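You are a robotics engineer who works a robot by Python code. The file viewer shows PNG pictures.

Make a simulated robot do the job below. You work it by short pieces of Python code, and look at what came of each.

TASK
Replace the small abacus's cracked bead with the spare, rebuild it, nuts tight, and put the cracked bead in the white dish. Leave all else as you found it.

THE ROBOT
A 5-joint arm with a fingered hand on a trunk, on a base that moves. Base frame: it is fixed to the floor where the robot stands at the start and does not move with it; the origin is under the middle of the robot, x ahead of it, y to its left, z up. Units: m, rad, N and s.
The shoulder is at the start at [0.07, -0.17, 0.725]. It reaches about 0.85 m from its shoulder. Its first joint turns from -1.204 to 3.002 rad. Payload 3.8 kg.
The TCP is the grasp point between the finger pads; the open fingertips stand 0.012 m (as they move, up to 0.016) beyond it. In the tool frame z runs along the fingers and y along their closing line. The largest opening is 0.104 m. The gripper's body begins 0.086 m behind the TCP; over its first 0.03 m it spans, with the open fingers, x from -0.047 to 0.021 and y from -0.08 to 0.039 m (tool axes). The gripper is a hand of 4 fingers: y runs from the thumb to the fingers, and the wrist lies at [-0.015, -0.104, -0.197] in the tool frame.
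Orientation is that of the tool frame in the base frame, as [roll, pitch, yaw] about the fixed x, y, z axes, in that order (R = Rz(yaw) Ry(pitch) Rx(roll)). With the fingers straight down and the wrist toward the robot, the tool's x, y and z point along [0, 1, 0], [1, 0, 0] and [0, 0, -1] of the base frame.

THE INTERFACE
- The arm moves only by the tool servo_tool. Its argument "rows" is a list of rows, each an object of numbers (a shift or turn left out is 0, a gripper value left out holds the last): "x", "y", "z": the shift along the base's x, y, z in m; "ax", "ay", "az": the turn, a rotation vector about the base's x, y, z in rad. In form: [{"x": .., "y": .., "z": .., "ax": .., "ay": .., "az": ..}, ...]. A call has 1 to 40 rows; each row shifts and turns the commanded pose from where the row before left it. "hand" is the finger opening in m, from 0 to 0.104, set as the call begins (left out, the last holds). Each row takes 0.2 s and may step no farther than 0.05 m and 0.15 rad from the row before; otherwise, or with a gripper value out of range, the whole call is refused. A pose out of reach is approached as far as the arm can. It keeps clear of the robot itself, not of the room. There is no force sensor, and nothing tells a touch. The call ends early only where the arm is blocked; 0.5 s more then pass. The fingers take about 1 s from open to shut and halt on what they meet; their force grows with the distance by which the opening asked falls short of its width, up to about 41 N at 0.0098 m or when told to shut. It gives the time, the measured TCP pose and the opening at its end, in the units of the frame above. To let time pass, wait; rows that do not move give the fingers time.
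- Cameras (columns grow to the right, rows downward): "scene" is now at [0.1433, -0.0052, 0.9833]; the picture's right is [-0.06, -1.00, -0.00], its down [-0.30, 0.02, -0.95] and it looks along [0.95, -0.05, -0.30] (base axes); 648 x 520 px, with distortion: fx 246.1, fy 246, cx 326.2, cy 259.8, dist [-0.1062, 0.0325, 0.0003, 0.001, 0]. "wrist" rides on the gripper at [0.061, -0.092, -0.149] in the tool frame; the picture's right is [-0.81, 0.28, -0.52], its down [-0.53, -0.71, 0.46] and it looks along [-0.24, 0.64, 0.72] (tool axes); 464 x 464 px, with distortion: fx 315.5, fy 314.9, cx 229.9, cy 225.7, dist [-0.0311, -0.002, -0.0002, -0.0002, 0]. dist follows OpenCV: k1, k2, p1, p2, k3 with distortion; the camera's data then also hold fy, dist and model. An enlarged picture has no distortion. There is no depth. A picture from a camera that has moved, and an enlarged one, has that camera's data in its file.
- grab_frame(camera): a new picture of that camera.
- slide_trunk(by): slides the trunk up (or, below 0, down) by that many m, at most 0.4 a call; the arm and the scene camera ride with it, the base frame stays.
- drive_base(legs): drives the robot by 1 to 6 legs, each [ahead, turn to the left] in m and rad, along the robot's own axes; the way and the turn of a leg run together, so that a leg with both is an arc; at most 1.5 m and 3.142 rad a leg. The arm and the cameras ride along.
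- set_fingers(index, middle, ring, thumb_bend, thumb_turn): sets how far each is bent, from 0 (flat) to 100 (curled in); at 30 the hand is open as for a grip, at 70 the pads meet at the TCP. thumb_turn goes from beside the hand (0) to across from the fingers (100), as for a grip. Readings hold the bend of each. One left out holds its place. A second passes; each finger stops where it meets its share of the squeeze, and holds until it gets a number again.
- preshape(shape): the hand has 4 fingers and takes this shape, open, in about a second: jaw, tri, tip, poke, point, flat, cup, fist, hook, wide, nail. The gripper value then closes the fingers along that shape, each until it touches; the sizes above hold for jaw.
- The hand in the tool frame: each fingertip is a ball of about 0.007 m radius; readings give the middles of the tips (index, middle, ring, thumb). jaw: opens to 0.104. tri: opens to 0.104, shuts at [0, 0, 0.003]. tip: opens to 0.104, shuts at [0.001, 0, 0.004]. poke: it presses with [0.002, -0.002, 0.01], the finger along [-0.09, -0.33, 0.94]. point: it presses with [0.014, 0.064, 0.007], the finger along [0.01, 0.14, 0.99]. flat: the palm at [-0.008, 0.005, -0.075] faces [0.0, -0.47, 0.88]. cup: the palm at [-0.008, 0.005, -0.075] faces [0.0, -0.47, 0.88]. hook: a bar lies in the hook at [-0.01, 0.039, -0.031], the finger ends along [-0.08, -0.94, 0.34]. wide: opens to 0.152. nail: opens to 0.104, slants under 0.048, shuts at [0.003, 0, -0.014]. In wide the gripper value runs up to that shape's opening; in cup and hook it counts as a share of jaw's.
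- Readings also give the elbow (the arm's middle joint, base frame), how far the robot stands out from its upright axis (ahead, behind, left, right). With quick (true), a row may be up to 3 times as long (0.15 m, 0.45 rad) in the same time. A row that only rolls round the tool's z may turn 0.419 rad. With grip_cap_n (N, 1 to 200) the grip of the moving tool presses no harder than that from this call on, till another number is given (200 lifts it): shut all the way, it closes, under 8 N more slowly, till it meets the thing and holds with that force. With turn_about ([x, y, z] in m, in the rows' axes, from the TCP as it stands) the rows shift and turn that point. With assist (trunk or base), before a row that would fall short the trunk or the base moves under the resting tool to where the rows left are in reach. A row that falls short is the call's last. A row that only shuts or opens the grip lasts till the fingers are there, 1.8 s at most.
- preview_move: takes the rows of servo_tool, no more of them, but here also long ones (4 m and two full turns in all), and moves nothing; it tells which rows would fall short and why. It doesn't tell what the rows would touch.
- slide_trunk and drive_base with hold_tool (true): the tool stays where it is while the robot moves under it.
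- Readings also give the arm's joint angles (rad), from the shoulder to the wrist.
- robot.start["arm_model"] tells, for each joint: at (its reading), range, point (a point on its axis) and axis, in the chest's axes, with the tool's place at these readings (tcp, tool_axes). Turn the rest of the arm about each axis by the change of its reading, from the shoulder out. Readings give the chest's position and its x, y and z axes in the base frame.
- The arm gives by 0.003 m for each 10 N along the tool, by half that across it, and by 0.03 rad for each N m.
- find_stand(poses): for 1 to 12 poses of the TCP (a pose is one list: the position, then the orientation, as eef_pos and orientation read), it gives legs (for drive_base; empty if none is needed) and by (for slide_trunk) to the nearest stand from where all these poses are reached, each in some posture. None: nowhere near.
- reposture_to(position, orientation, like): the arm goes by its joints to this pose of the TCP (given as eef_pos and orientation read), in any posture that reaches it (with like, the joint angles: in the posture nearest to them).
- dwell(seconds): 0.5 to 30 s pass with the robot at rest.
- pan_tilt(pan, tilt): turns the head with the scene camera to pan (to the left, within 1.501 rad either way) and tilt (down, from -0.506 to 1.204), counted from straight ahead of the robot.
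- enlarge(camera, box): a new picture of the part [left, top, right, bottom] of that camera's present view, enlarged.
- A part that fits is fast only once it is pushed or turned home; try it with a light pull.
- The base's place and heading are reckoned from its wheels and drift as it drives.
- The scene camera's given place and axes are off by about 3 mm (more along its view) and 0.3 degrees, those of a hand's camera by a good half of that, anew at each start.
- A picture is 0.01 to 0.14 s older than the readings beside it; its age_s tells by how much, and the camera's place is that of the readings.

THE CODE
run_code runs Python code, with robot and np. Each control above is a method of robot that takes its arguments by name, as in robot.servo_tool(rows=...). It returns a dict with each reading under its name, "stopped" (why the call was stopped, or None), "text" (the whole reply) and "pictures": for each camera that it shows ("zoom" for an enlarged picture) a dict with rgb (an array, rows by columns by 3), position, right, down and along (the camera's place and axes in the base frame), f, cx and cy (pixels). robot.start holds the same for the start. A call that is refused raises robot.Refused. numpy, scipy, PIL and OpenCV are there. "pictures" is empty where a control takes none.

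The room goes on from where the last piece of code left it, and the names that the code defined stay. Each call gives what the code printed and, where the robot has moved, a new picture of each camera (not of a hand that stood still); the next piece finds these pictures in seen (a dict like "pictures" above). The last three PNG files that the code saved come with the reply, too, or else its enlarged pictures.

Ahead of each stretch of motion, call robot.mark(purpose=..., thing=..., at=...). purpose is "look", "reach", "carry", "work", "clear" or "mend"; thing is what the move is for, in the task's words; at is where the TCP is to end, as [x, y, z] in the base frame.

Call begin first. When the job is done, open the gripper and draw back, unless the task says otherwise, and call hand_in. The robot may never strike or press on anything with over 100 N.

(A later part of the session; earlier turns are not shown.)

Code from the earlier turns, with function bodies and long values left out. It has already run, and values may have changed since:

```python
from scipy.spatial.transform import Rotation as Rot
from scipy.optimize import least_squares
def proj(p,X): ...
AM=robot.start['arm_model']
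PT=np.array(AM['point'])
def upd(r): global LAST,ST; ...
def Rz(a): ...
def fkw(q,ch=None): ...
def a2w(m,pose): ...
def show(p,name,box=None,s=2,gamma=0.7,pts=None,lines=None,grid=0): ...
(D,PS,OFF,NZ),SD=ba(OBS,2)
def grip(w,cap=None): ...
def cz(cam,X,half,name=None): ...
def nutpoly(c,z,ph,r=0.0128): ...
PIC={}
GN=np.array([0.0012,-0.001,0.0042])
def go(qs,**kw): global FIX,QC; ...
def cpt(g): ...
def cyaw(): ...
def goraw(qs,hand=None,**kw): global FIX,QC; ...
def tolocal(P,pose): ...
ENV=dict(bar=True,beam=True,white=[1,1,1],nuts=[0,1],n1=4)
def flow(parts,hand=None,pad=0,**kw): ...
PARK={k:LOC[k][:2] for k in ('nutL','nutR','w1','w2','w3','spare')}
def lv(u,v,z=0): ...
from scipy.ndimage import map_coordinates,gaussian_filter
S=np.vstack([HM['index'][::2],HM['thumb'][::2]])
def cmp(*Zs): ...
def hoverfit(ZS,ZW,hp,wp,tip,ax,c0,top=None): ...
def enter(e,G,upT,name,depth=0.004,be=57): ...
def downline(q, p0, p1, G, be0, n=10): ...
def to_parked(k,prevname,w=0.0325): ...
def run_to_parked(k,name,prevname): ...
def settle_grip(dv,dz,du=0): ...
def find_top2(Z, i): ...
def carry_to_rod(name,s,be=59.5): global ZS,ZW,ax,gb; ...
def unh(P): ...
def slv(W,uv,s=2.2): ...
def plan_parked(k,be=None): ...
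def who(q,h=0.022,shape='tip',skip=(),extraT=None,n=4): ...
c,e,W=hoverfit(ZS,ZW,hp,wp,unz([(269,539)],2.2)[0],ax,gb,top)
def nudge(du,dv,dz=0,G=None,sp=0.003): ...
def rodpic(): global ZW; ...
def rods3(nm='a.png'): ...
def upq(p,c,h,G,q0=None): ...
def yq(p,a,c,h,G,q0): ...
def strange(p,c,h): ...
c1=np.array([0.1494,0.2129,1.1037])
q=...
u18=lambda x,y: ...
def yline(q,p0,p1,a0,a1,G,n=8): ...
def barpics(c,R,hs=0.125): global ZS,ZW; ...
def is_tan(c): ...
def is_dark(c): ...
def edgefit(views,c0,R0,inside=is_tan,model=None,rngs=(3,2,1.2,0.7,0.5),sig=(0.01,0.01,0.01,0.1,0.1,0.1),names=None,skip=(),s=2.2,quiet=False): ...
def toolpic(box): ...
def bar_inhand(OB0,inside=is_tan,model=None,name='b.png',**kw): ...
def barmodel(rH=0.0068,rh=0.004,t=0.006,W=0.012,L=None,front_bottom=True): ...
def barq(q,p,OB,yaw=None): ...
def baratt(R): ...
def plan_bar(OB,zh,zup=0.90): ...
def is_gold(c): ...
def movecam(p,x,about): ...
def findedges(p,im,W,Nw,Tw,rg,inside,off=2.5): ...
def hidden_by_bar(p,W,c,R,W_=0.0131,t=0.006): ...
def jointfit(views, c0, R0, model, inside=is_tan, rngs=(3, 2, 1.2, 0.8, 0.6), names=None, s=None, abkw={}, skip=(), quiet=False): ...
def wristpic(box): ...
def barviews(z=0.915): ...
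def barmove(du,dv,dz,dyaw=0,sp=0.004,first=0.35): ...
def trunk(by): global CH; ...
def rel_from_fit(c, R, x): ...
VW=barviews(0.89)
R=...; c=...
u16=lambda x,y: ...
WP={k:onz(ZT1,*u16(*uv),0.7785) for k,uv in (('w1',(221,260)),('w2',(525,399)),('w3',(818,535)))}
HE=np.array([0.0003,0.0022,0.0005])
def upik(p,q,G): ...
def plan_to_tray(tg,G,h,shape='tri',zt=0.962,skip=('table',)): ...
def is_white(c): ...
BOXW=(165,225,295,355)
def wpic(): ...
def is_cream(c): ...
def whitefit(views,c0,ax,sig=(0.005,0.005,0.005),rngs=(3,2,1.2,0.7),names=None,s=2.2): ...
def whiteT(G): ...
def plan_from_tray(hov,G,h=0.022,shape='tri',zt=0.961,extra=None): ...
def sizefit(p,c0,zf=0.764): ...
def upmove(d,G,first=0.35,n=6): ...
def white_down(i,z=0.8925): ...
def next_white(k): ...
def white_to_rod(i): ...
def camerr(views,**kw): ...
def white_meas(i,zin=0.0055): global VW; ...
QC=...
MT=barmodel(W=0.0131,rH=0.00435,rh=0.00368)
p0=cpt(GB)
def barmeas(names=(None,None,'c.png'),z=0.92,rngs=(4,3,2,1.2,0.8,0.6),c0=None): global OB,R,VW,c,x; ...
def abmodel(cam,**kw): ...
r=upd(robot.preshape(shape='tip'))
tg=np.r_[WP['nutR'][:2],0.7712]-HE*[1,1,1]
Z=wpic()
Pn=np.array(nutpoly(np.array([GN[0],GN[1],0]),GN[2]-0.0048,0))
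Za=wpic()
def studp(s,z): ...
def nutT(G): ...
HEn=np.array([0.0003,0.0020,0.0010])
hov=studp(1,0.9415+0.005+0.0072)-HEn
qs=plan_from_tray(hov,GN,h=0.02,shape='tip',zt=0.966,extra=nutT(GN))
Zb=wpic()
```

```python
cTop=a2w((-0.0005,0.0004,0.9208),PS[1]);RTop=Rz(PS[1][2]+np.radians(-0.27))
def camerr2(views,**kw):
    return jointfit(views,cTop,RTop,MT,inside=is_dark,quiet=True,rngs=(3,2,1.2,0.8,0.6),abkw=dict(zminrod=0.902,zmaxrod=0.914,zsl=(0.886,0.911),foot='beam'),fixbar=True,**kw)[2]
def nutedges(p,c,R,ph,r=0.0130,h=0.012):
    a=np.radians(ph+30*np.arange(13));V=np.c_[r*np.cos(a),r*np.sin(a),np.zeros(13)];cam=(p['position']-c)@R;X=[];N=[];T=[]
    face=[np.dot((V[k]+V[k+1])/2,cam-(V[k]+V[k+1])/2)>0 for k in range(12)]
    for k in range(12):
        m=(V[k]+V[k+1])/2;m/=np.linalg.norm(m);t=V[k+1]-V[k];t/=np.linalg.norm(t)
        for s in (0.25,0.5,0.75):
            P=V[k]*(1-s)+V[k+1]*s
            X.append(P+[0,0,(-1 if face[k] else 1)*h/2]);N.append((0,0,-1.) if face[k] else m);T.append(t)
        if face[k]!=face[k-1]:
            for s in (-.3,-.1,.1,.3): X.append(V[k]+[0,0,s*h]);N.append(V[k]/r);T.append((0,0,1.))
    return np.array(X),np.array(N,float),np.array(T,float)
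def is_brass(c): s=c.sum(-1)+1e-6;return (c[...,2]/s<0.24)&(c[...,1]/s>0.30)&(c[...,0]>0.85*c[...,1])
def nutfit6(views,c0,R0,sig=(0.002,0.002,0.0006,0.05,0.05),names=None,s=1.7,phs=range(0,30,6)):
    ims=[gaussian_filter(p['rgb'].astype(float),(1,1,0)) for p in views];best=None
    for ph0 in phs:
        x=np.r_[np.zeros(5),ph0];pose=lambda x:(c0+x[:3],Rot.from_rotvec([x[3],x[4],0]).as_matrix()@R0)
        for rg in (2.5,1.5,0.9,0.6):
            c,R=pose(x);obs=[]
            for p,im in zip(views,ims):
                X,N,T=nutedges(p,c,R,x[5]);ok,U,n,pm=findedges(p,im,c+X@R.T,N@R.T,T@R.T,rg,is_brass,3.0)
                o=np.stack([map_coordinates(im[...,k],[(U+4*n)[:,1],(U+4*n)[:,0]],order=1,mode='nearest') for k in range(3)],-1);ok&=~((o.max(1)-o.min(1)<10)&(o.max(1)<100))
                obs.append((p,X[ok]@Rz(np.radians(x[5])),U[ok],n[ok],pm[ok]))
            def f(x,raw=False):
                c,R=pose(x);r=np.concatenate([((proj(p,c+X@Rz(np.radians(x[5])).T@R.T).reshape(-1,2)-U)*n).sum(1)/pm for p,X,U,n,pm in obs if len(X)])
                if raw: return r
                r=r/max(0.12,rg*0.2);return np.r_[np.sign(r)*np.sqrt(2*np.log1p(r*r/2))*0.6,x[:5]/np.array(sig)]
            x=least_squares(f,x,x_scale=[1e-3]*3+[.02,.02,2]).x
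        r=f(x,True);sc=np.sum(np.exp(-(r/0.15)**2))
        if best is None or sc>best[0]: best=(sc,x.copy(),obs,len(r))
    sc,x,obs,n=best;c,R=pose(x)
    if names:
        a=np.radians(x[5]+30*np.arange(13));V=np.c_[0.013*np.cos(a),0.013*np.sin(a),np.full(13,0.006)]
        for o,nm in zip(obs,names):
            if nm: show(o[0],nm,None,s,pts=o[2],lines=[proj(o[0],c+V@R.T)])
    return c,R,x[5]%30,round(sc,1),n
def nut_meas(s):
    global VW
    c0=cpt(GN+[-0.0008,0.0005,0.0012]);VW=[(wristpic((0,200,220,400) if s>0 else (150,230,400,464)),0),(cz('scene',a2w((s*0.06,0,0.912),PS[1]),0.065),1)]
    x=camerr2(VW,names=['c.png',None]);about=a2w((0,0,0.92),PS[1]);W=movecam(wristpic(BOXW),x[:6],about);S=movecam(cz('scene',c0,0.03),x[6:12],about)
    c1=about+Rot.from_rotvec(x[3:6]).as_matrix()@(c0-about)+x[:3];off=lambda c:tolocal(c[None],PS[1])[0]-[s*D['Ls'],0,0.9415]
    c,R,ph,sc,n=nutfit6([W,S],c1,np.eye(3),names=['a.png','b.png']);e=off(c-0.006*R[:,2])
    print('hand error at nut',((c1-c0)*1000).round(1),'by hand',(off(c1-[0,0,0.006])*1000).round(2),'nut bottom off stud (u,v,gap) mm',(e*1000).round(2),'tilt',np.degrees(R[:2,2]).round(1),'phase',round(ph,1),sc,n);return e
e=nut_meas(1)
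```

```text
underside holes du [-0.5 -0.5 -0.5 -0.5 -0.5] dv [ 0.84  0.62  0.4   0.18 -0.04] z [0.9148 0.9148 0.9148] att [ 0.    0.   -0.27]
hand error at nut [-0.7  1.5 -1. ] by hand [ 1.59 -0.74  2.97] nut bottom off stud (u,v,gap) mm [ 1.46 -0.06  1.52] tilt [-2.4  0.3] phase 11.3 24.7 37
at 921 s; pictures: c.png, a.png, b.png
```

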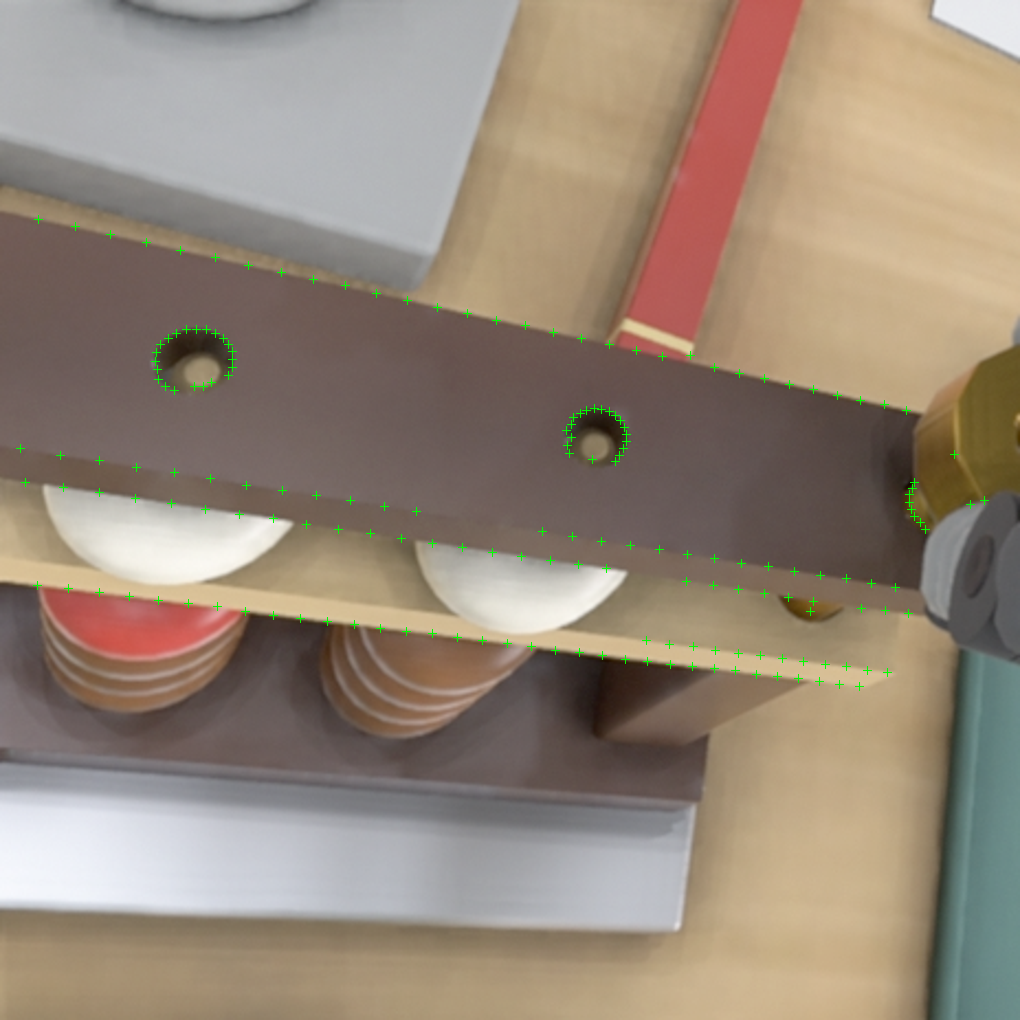

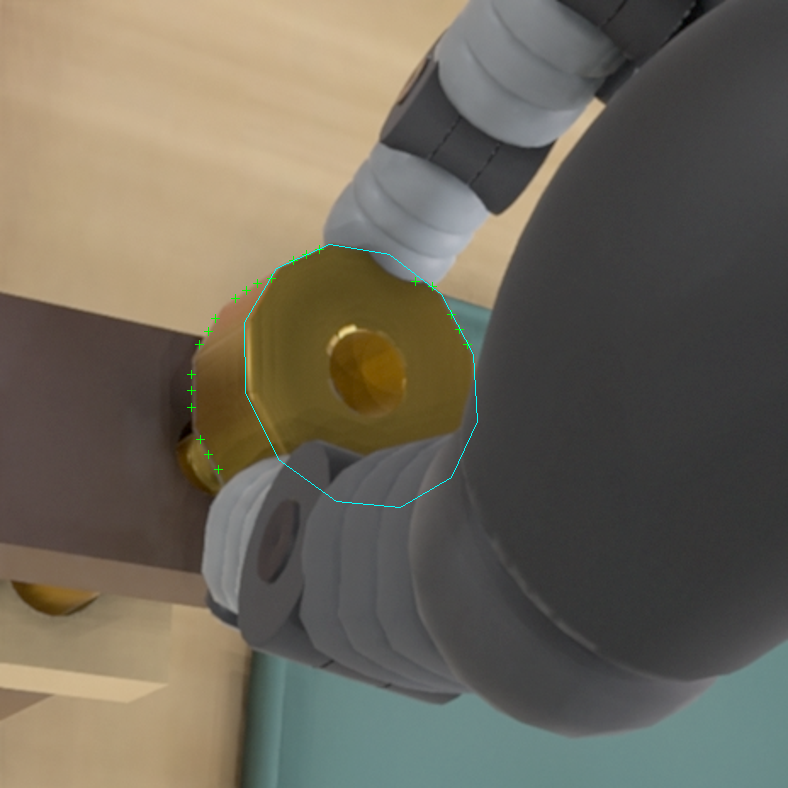

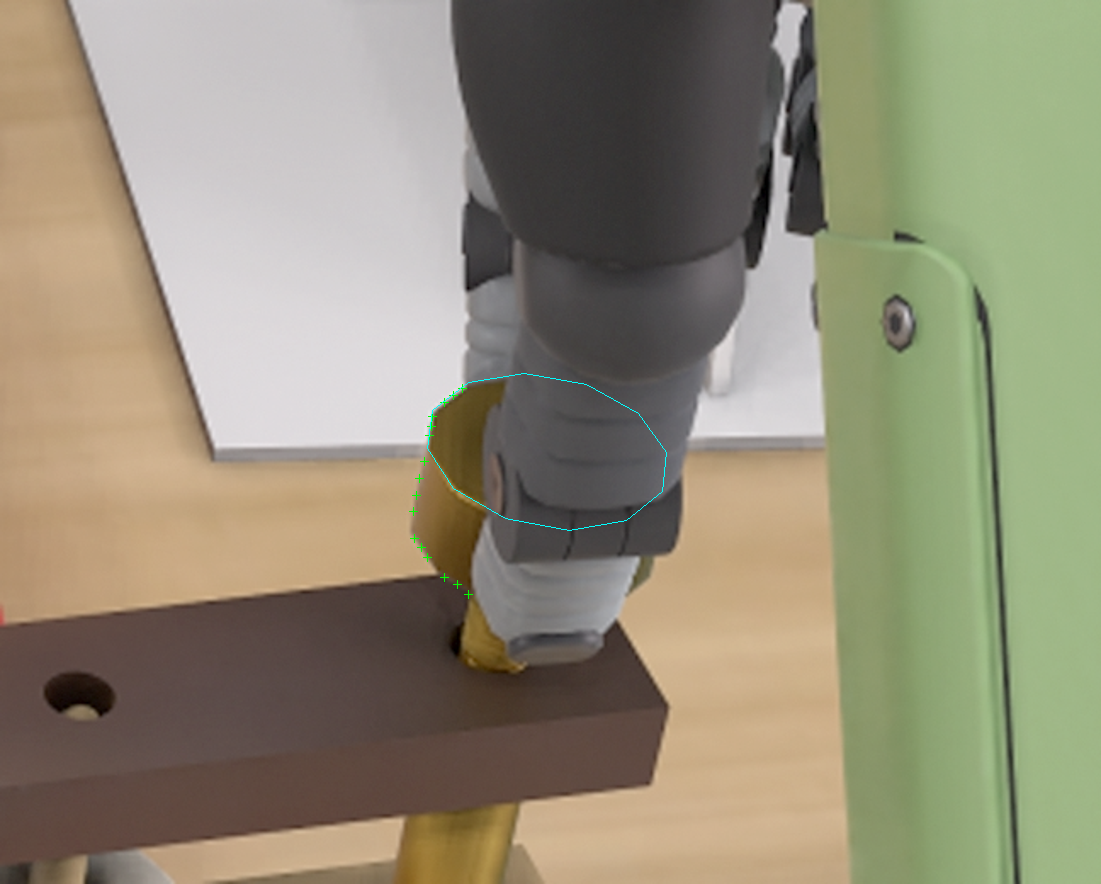

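```python
Z0=wpic()
flow([(upmove(lv(-0.0011,0.0009,-0.0075),GN,first=0.25),0.002)]);print(LAST['fingertips'])
Z1=wpic();cmp(Z0,Z1);show(cz('scene',studp(1,0.935),0.03),'b.png',None,1.4)
```

```text
t 922.3 n 4 stop None p [ 0.7419 -0.1581  0.9519] err [-0.4  0.1  2.5] bend [60.0, 96.0, 98.0, 64.0, 100.0] tip [0.0002, 0.0176, 0.0054]
[[0.0002, 0.0176, 0.0054], [-0.0096, -0.0028, -0.0522], [-0.0249, -0.007, -0.0612], [-0.0002, -0.0173, 0.0029]]
at 922 s; pictures: scene, wrist, a.png, b.png
```

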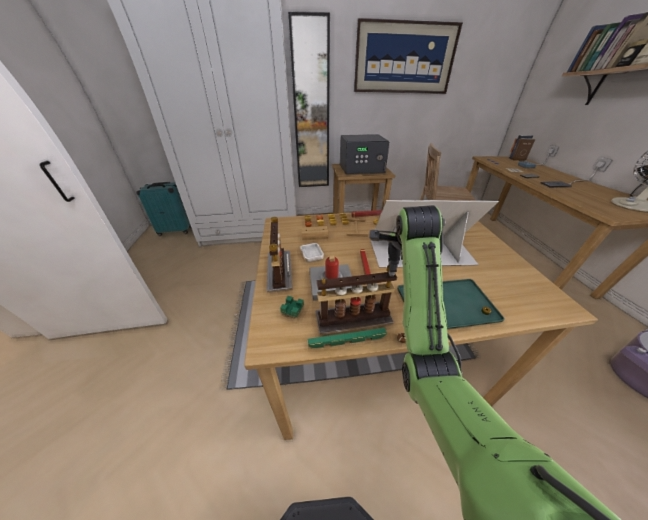

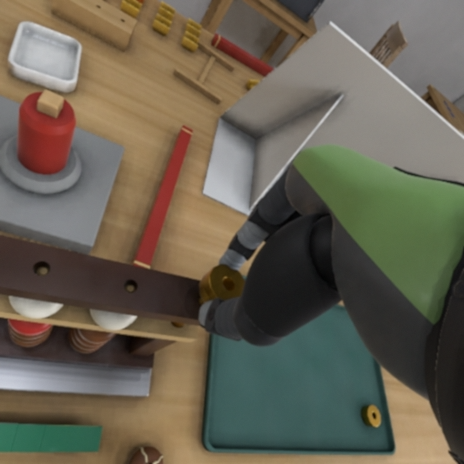

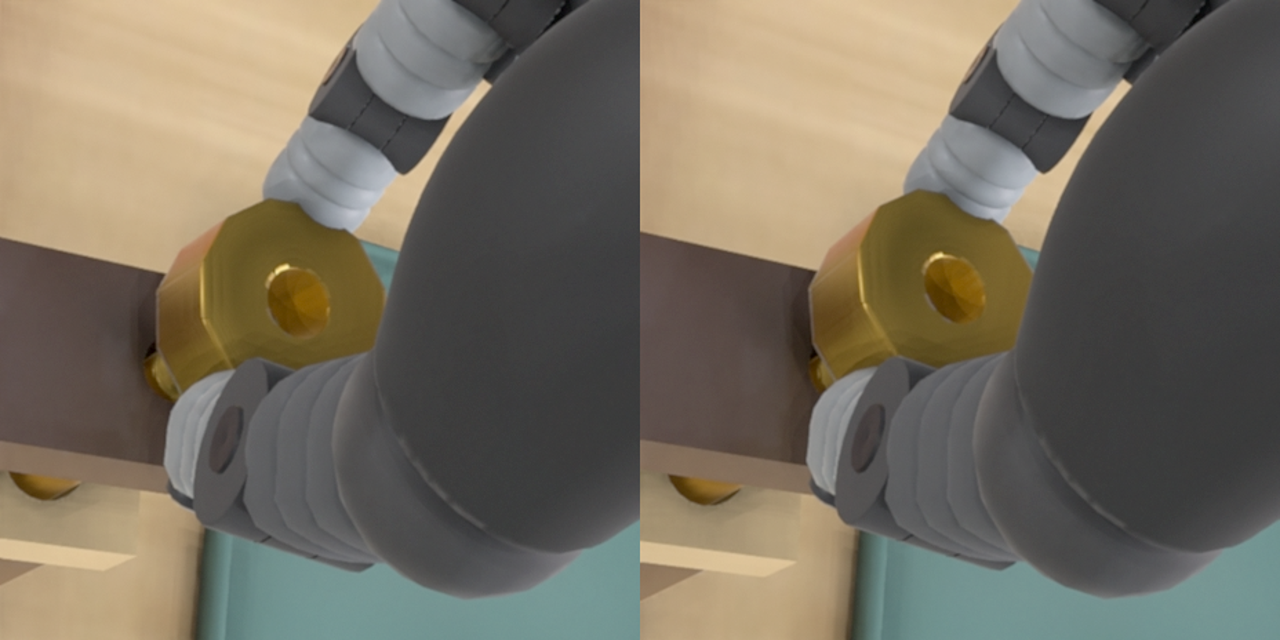

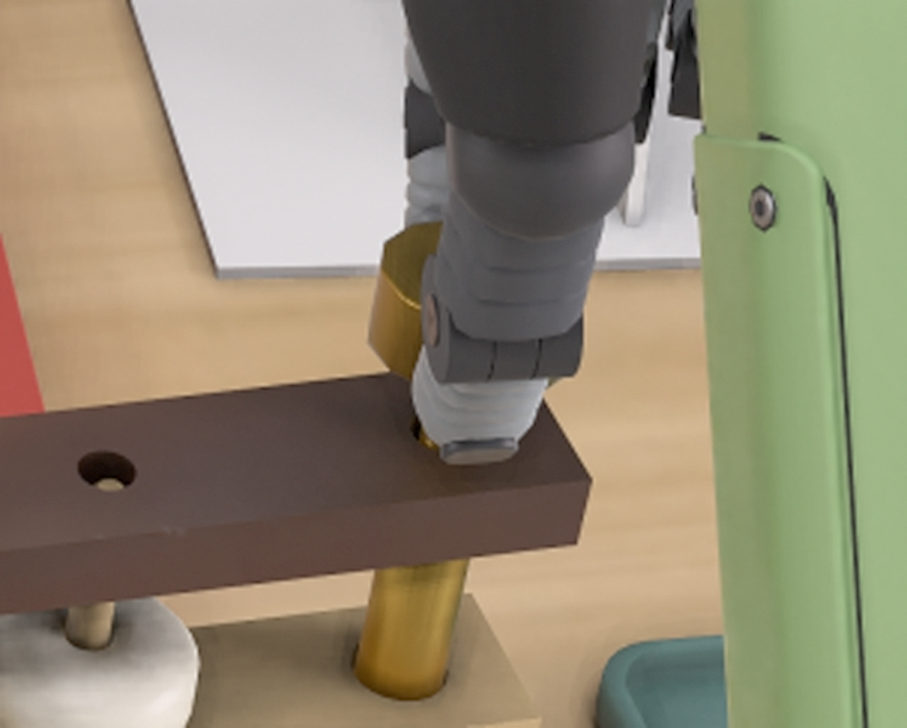

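```python
import inspect
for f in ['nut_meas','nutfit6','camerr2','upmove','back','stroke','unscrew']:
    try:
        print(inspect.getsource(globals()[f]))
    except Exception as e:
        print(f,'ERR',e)
```

```text
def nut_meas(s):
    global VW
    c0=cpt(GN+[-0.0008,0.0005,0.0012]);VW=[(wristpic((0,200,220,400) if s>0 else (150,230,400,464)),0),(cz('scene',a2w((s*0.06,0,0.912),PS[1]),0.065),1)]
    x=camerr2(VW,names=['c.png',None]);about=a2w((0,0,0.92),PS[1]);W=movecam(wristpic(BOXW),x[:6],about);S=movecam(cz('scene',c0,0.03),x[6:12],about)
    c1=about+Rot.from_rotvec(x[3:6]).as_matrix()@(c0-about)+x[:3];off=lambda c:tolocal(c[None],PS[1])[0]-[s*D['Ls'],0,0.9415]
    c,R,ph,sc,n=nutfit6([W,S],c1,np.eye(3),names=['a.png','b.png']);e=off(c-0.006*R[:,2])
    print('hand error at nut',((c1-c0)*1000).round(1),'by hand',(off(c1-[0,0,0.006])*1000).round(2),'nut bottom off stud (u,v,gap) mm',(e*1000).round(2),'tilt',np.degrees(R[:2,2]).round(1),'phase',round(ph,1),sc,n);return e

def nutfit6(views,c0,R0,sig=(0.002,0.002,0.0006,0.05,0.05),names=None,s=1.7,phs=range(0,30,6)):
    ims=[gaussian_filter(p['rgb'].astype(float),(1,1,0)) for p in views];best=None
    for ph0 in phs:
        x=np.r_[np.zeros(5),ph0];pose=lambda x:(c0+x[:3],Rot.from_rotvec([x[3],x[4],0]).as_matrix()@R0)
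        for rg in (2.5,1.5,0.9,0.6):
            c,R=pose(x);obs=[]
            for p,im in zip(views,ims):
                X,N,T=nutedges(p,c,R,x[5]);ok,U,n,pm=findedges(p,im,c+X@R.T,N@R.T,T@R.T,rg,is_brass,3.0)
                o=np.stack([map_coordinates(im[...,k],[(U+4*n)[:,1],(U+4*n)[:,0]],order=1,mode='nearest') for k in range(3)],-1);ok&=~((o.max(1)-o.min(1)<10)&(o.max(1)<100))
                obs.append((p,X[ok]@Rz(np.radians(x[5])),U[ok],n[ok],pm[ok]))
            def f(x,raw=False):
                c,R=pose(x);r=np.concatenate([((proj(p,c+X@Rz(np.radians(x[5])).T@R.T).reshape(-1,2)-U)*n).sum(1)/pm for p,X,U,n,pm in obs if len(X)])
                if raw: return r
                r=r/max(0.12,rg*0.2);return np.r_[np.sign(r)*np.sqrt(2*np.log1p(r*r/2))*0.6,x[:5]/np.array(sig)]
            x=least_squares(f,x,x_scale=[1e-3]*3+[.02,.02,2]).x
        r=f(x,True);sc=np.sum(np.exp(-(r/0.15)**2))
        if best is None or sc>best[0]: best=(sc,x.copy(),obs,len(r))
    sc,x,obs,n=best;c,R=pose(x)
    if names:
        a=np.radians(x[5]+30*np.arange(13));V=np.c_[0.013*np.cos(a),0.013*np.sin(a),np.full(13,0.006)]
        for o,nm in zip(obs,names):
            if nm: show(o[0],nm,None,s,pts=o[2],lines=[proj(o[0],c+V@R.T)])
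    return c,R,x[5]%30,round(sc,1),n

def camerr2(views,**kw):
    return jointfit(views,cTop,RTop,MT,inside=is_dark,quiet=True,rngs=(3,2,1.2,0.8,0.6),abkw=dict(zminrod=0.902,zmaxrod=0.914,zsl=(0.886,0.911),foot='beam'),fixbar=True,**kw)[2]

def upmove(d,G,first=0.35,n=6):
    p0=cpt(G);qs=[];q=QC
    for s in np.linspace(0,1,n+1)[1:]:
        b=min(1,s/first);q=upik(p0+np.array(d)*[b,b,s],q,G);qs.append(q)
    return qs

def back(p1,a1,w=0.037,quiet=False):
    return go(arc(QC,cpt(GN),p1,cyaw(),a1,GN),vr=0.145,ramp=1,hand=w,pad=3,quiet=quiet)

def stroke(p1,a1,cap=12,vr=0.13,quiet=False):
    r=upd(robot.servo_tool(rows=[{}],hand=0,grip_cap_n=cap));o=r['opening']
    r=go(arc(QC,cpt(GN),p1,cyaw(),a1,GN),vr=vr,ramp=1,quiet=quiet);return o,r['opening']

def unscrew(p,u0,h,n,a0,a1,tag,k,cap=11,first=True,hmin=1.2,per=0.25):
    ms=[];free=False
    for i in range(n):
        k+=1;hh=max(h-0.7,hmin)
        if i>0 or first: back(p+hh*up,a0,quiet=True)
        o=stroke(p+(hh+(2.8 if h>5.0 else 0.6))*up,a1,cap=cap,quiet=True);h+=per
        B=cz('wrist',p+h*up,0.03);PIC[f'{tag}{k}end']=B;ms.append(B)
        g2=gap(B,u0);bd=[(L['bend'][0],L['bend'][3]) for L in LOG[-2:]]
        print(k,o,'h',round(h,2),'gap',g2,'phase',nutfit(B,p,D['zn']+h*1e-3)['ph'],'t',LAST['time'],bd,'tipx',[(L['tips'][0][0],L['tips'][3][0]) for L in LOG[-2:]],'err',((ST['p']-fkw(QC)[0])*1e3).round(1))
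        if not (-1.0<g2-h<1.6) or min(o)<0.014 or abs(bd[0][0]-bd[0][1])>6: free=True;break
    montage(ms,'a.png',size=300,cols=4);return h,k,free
at 922 s; pictures: none, as the robot has not moved
```

```python
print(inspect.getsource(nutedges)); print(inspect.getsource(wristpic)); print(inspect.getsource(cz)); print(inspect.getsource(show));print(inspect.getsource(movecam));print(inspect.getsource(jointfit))
print(BOXW, GN, cpt(GN), cyaw(), studp(1,0.9415), D)
W=wristpic(BOXW); show(W,'a.png',None,2)
S=cz('scene',studp(1,0.942),0.03); show(S,'b.png',None,2)
print(W['rgb'].shape,S['rgb'].shape)
```

```text
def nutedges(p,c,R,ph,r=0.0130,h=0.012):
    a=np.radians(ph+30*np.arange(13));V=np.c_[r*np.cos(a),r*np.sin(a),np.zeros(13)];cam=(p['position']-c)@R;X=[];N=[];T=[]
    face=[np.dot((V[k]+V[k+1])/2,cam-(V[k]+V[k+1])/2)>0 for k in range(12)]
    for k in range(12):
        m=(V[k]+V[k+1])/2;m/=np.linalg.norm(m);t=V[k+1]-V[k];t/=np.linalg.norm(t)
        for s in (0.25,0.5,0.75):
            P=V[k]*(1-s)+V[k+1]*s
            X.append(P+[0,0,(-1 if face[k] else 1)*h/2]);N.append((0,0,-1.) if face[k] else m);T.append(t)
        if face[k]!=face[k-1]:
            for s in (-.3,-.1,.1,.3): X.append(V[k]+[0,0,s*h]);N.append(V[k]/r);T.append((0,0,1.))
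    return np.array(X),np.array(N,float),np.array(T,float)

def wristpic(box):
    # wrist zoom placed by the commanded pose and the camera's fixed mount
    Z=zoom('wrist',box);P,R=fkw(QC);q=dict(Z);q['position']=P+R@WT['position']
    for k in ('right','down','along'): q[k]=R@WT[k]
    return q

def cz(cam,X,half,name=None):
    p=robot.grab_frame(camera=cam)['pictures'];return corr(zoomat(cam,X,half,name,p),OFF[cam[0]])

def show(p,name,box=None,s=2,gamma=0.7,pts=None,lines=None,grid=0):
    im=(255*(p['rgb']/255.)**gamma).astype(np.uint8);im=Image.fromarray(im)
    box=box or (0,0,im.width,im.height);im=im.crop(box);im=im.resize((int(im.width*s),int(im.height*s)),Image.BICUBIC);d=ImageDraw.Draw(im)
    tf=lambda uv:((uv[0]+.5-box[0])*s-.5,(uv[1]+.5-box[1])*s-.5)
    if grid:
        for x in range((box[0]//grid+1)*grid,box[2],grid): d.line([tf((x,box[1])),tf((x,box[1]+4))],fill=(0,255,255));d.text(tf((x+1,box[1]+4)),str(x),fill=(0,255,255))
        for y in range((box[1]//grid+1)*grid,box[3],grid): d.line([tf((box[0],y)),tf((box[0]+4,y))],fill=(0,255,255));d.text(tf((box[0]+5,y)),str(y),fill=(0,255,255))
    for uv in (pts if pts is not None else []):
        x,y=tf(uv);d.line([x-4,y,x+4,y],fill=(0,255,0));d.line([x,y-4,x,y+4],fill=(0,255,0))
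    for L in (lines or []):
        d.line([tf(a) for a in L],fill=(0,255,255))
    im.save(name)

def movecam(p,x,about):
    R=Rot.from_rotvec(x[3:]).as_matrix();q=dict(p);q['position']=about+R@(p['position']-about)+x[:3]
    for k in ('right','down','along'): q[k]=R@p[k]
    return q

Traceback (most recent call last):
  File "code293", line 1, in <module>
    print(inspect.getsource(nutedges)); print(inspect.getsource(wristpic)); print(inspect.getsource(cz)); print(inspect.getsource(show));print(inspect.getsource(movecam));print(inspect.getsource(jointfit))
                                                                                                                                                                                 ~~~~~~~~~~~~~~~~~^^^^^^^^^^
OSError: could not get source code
at 922 s; pictures: none, as the robot has not moved
```

```python
print(BOXW, GN, cpt(GN), cyaw(), studp(1,0.9415), D)
W=wristpic(BOXW); show(W,'a.png',None,2)
S=cz('scene',studp(1,0.942),0.03); show(S,'b.png',None,2)
print(W['rgb'].shape,S['rgb'].shape)
```

```text
(165, 225, 295, 355) [ 0.0012 -0.001   0.0042] [ 0.7419 -0.1567  0.9452] -26.585682021138354 [ 0.7412 -0.1557  0.9415] {'Ls': 0.09353479072322636, 'Lr': 0.045747579025406486, 'Lb': 0.1094246552118505, 'Wb': 0.012585522679080348, 'zn': 0.9389094798584137, 'zb': 0.9267464556662636, 'zb0': 0.9150101302127971, 'zm': 0.882955577245314, 'zm0': 0.8709751024900374, 'Lw': 0.10908688780234307, 'Ww': 0.019941908694971266, 'zw': 0.7879800572348112, 'zp': 0.7688576277544867, 'Lp': 0.11454112903568883, 'Wp': 0.04126861019946826, 'hb': 0.0155, 'rb': 0.0155}
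(464, 464, 3) (520, 648, 3)
at 922 s; pictures: a.png, b.png
```

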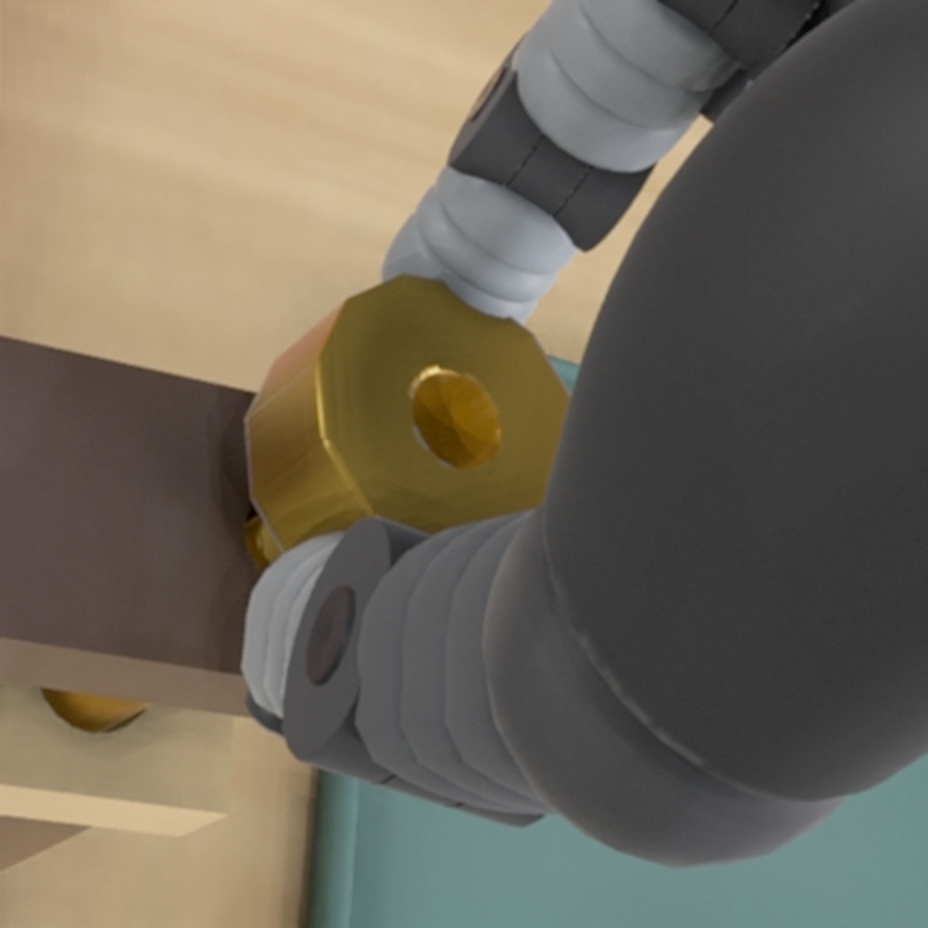

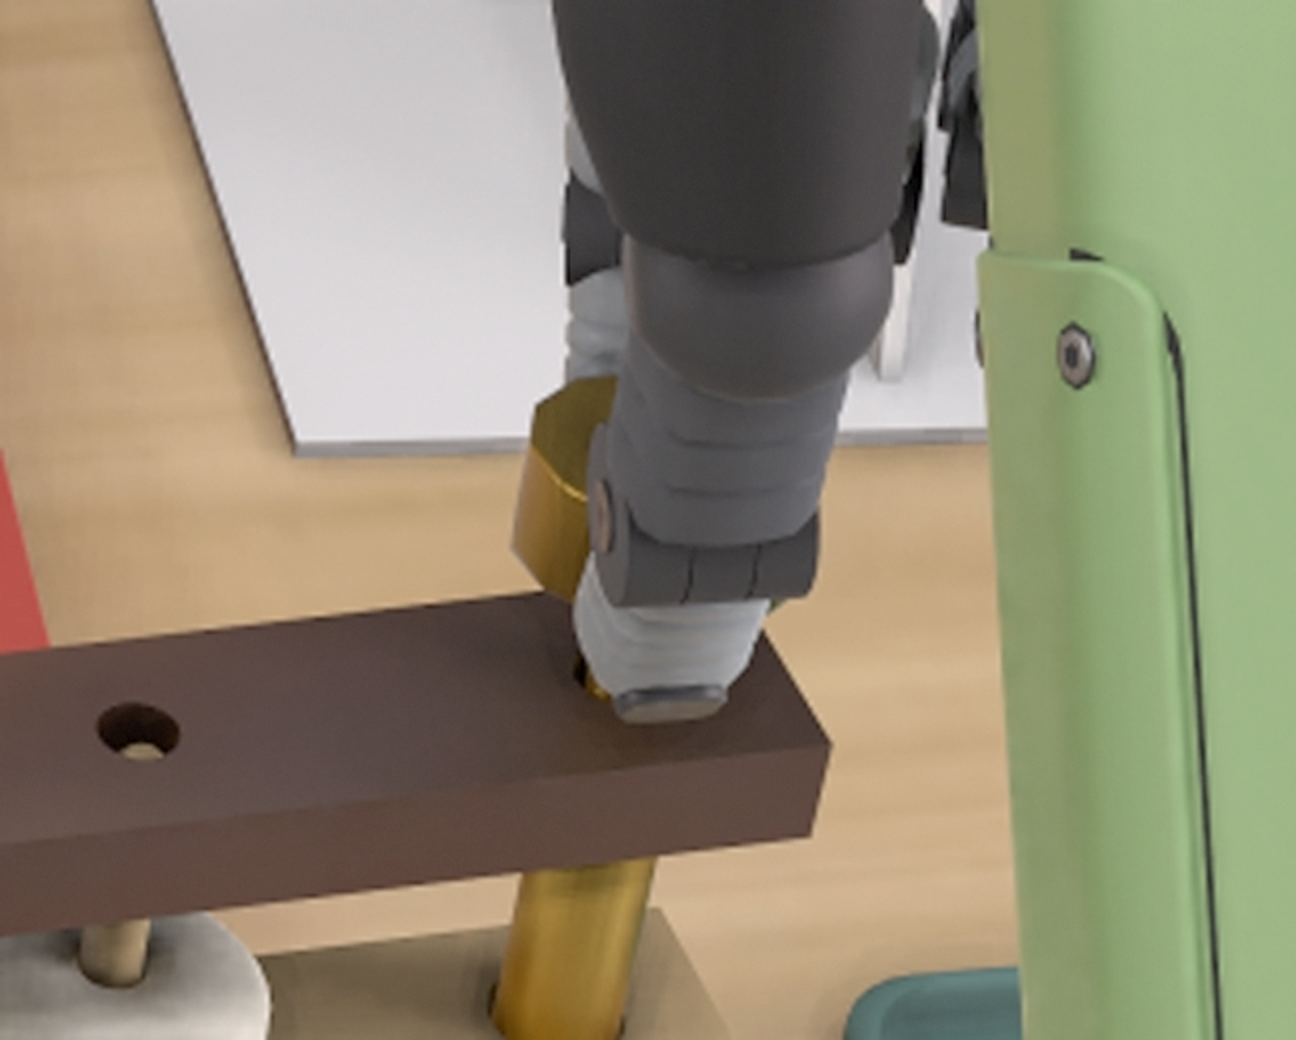

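```python
s=1
VW=[(wristpic((0,200,220,400)),0),(cz('scene',a2w((s*0.06,0,0.912),PS[1]),0.065),1)]
x=camerr2(VW,names=['c.png',None]);about=a2w((0,0,0.92),PS[1]);print((x*1000).round(1))
W=movecam(wristpic(BOXW),x[:6],about);S=movecam(cz('scene',studp(1,0.945),0.03),x[6:12],about)
off=lambda c:tolocal(c[None],PS[1])[0]-[s*D['Ls'],0,0.9415]
for gz in (-0.002,-0.001,0,0.001):
    c,R,ph,sc,n=nutfit6([W,S],studp(1,0.9475+gz),np.eye(3),sig=(0.003,0.003,0.0002,0.05,0.05),names=['a.png','b.png'] if gz==0 else None)
    print(gz,(off(c-0.006*R[:,2])*1000).round(2),np.degrees(R[:2,2]).round(1),round(ph,1),sc,n)
c,R,ph,sc,n=nutfit6([W,S],studp(1,0.9475),np.eye(3),sig=(0.003,0.003,0.003,0.05,0.05))
print('free',(off(c-0.006*R[:,2])*1000).round(2),np.degrees(R[:2,2]).round(1),round(ph,1),sc,n)
```

```text
underside holes du [-0.5 -0.5 -0.5 -0.5 -0.5] dv [ 0.84  0.62  0.4   0.18 -0.04] z [0.9148 0.9148 0.9148] att [ 0.    0.   -0.27]
[ -0.2   2.4   4.    1.2 -16.   -2.5  -0.8   0.3   1.1   3.8  -8.7  -1.3   0.    0.    0.    0.    0.    0. ]
-0.002 [ 1.45  2.32 -1.73] [1.1 0.2] 9.4 16.0 34
-0.001 [ 1.02  1.7  -0.96] [ 1.7 -1.3] 12.1 24.4 31
0 [ 0.65  1.1  -0.12] [ 1.5 -0.1] 10.8 24.0 35
0.001 [0.09 0.67 0.9 ] [-1.4  0.4] 12.4 18.6 29
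free [ 0.93  1.53 -0.75] [ 1.6 -0.8] 11.8 25.4 32
at 922 s; pictures: c.png, a.png, b.png
```

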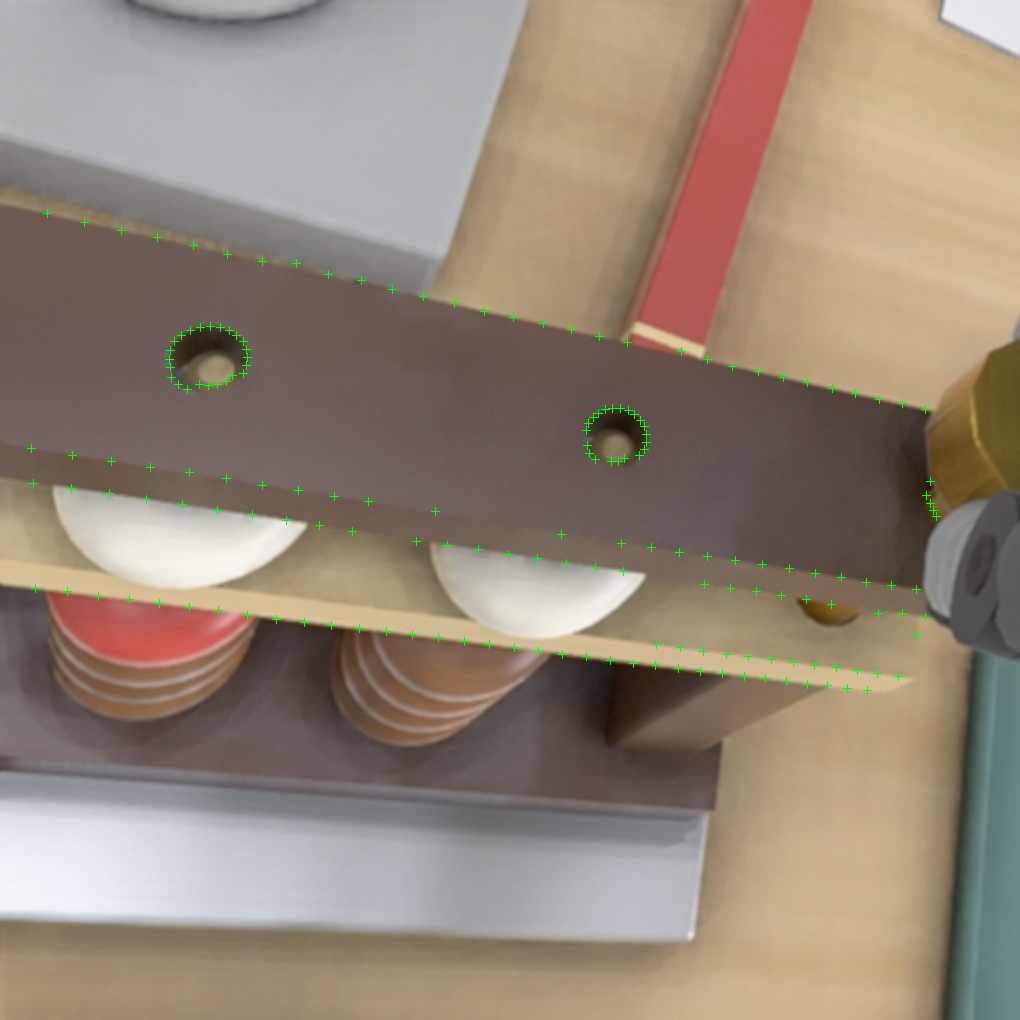

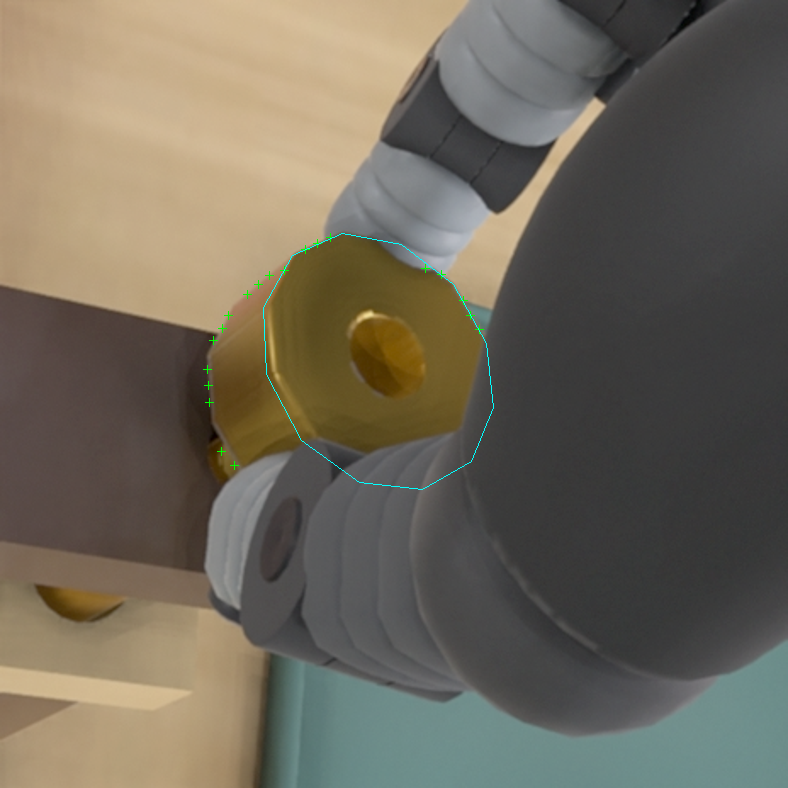

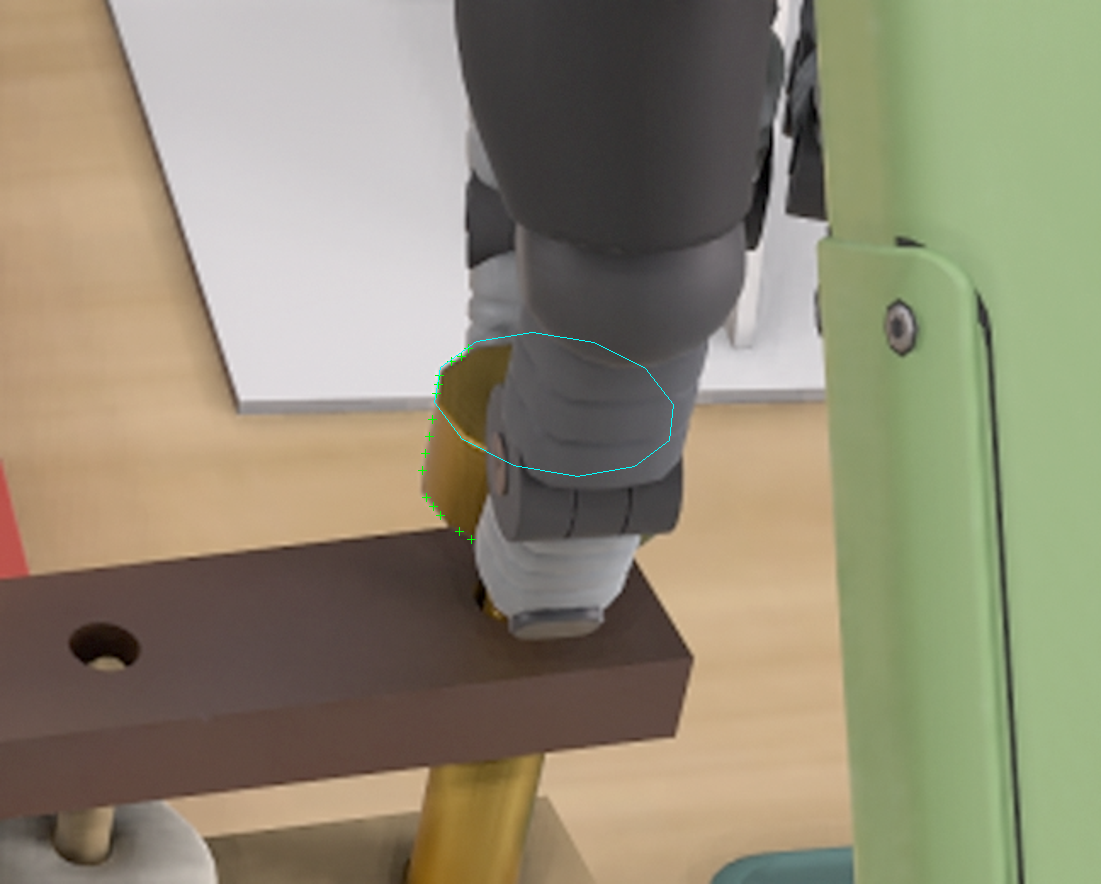

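```python
c,R,ph,sc,n=nutfit6([W,S],studp(1,0.9472),np.eye(3),sig=(0.003,0.003,0.0002,0.05,0.05))
print((off(c-0.006*R[:,2])*1000).round(2))
AX=lambda W:np.array([W['right'],W['down'],W['along']])
NPC=AX(W)@(c-W['position']);print(NPC)
c0=cpt(GN);c1=about+Rot.from_rotvec(x[3:6]).as_matrix()@(c0-about)+x[:3];print('hand err',(c1-c0)*1000,'nut rel. hand',(c-c1)*1000)
PIC['nutR_contact']=W
p0=cpt(GN);qs=[];q=QC
for d in [lv(0,0,0.0015),lv(0,0,0.003),lv(-0.0003,-0.0005,0.0042),lv(-0.0007,-0.0012,0.0045)]:
    q=upik(p0+d,q,GN);qs.append(q)
robot.mark(purpose='mend',thing='right nut',at=list(fkw(qs[-1])[0]))
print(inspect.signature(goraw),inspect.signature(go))
r=goraw(qs)
def nut_meas2(s,sg=0.0004):
    global VW,W,S,xx
    VW=[(wristpic((0,200,220,400) if s>0 else (150,230,400,464)),0),(cz('scene',a2w((s*0.06,0,0.912),PS[1]),0.065),1)]
    xx=x=camerr2(VW,names=['c.png',None]);about=a2w((0,0,0.92),PS[1]);W=movecam(wristpic(BOXW),x[:6],about);S=movecam(cz('scene',cpt(GN),0.03),x[6:12],about)
    c0=cpt(GN);ch=about+Rot.from_rotvec(x[3:6]).as_matrix()@(c0-about)+x[:3]
    c1=W['position']+NPC@AX(W);off=lambda c:tolocal(c[None],PS[1])[0]-[s*D['Ls'],0,0.9415]
    c,R,ph,sc,n=nutfit6([W,S],c1,np.eye(3),sig=(sg,sg,sg,0.05,0.05),names=['a.png','b.png']);e=off(c-0.006*R[:,2])
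    print('hand error',((ch-c0)*1000).round(1),'rot',(x[3:6]*1000).round(1),'by hand',(off(c1-[0,0,0.006])*1000).round(2),'nut bottom off stud (u,v,gap) mm',(e*1000).round(2),'tilt',np.degrees(R[:2,2]).round(1),'phase',round(ph,1),sc,n);return e
e=nut_meas2(1)
```

```text
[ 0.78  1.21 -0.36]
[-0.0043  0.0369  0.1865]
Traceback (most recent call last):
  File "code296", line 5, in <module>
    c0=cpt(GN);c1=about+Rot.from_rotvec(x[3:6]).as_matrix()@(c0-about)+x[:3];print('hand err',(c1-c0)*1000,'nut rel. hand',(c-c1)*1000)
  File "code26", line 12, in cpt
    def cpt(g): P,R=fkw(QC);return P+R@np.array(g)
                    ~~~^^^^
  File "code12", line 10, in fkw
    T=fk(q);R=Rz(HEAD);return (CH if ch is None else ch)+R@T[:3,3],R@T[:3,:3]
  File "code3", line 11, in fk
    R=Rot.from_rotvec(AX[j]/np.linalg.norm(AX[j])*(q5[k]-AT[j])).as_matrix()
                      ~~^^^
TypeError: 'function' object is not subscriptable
at 922 s; pictures: none, as the robot has not moved
```

```python
import linecache
import re
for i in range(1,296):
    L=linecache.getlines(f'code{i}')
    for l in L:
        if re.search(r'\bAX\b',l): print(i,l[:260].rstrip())
print(np.abs(PT-np.array(AM['point'])).max())
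```

```text
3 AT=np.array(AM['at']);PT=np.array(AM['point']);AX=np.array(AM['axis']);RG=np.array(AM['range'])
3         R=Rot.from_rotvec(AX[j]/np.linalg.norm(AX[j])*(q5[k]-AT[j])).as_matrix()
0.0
at 922 s; pictures: none, as the robot has not moved
```

```python
AX=np.array(AM['axis'])
camaxes=lambda W:np.array([W['right'],W['down'],W['along']])
print(cpt(GN))
c0=cpt(GN);c1=about+Rot.from_rotvec(x[3:6]).as_matrix()@(c0-about)+x[:3];print('hand err',(c1-c0)*1000,'nut rel. hand',(c-c1)*1000)
PIC['nutR_contact']=W
p0=cpt(GN);qs=[];q=QC
for d in [lv(0,0,0.0015),lv(0,0,0.003),lv(-0.0003,-0.0005,0.0042),lv(-0.0007,-0.0012,0.0045)]:
    q=upik(p0+d,q,GN);qs.append(q)
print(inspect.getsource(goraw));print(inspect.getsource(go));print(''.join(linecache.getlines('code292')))
```

```text
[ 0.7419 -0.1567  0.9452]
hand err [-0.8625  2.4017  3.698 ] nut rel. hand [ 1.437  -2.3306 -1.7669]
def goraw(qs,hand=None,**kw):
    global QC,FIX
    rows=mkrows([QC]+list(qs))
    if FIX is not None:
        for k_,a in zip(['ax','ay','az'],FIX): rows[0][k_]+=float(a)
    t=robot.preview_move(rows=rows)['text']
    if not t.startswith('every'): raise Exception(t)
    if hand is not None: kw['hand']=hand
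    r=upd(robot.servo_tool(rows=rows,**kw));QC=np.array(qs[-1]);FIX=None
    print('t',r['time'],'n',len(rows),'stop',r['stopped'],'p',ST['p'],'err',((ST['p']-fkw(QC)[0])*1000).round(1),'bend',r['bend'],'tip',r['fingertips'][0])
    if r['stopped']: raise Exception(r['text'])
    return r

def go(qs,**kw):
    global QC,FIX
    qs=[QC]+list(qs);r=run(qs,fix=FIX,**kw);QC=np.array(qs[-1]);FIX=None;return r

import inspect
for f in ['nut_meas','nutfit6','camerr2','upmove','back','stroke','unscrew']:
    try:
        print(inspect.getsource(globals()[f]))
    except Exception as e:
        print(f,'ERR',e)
at 922 s; pictures: none, as the robot has not moved
```

```python
robot.mark(purpose='mend',thing='right nut',at=[float(a) for a in fkw(qs[-1])[0]])
r=goraw(qs)
def nut_meas2(s,sg=0.0004):
    global VW,W,S,xx
    VW=[(wristpic((0,200,220,400) if s>0 else (150,230,400,464)),0),(cz('scene',a2w((s*0.06,0,0.912),PS[1]),0.065),1)]
    xx=x=camerr2(VW,names=['c.png',None]);about=a2w((0,0,0.92),PS[1]);W=movecam(wristpic(BOXW),x[:6],about);S=movecam(cz('scene',cpt(GN),0.03),x[6:12],about)
    c0=cpt(GN);ch=about+Rot.from_rotvec(x[3:6]).as_matrix()@(c0-about)+x[:3]
    c1=W['position']+NPC@camaxes(W);off=lambda c:tolocal(c[None],PS[1])[0]-[s*D['Ls'],0,0.9415]
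    c,R,ph,sc,n=nutfit6([W,S],c1,np.eye(3),sig=(sg,sg,sg,0.05,0.05),names=['a.png','b.png']);e=off(c-0.006*R[:,2])
    print('hand error',((ch-c0)*1000).round(1),'rot',(x[3:6]*1000).round(1),'by hand',(off(c1-[0,0,0.006])*1000).round(2),'nut bottom off stud (u,v,gap) mm',(e*1000).round(2),'tilt',np.degrees(R[:2,2]).round(1),'phase',round(ph,1),sc,n);return e
e=nut_meas2(1)
```

```text
t 923.2 n 4 stop None p [ 0.7409 -0.1574  0.953 ] err [-0.3 -0.  -0.9] bend [60.0, 96.0, 98.0, 64.0, 100.0] tip [0.0002, 0.0176, 0.0054]
underside holes du [-0.5 -0.5 -0.5 -0.5 -0.5] dv [ 0.84  0.62  0.4   0.18 -0.04] z [0.9148 0.9148 0.9148] att [ 0.    0.   -0.27]
hand error [-0.5  2.5  1. ] rot [  5.6 -12.   -2.8] by hand [-0.04  0.54  1.43] nut bottom off stud (u,v,gap) mm [-0.51 -0.    0.67] tilt [ 1.2 -0.8] phase 11.3 22.5 33
at 923 s; pictures: scene, wrist, c.png, a.png, b.png
```

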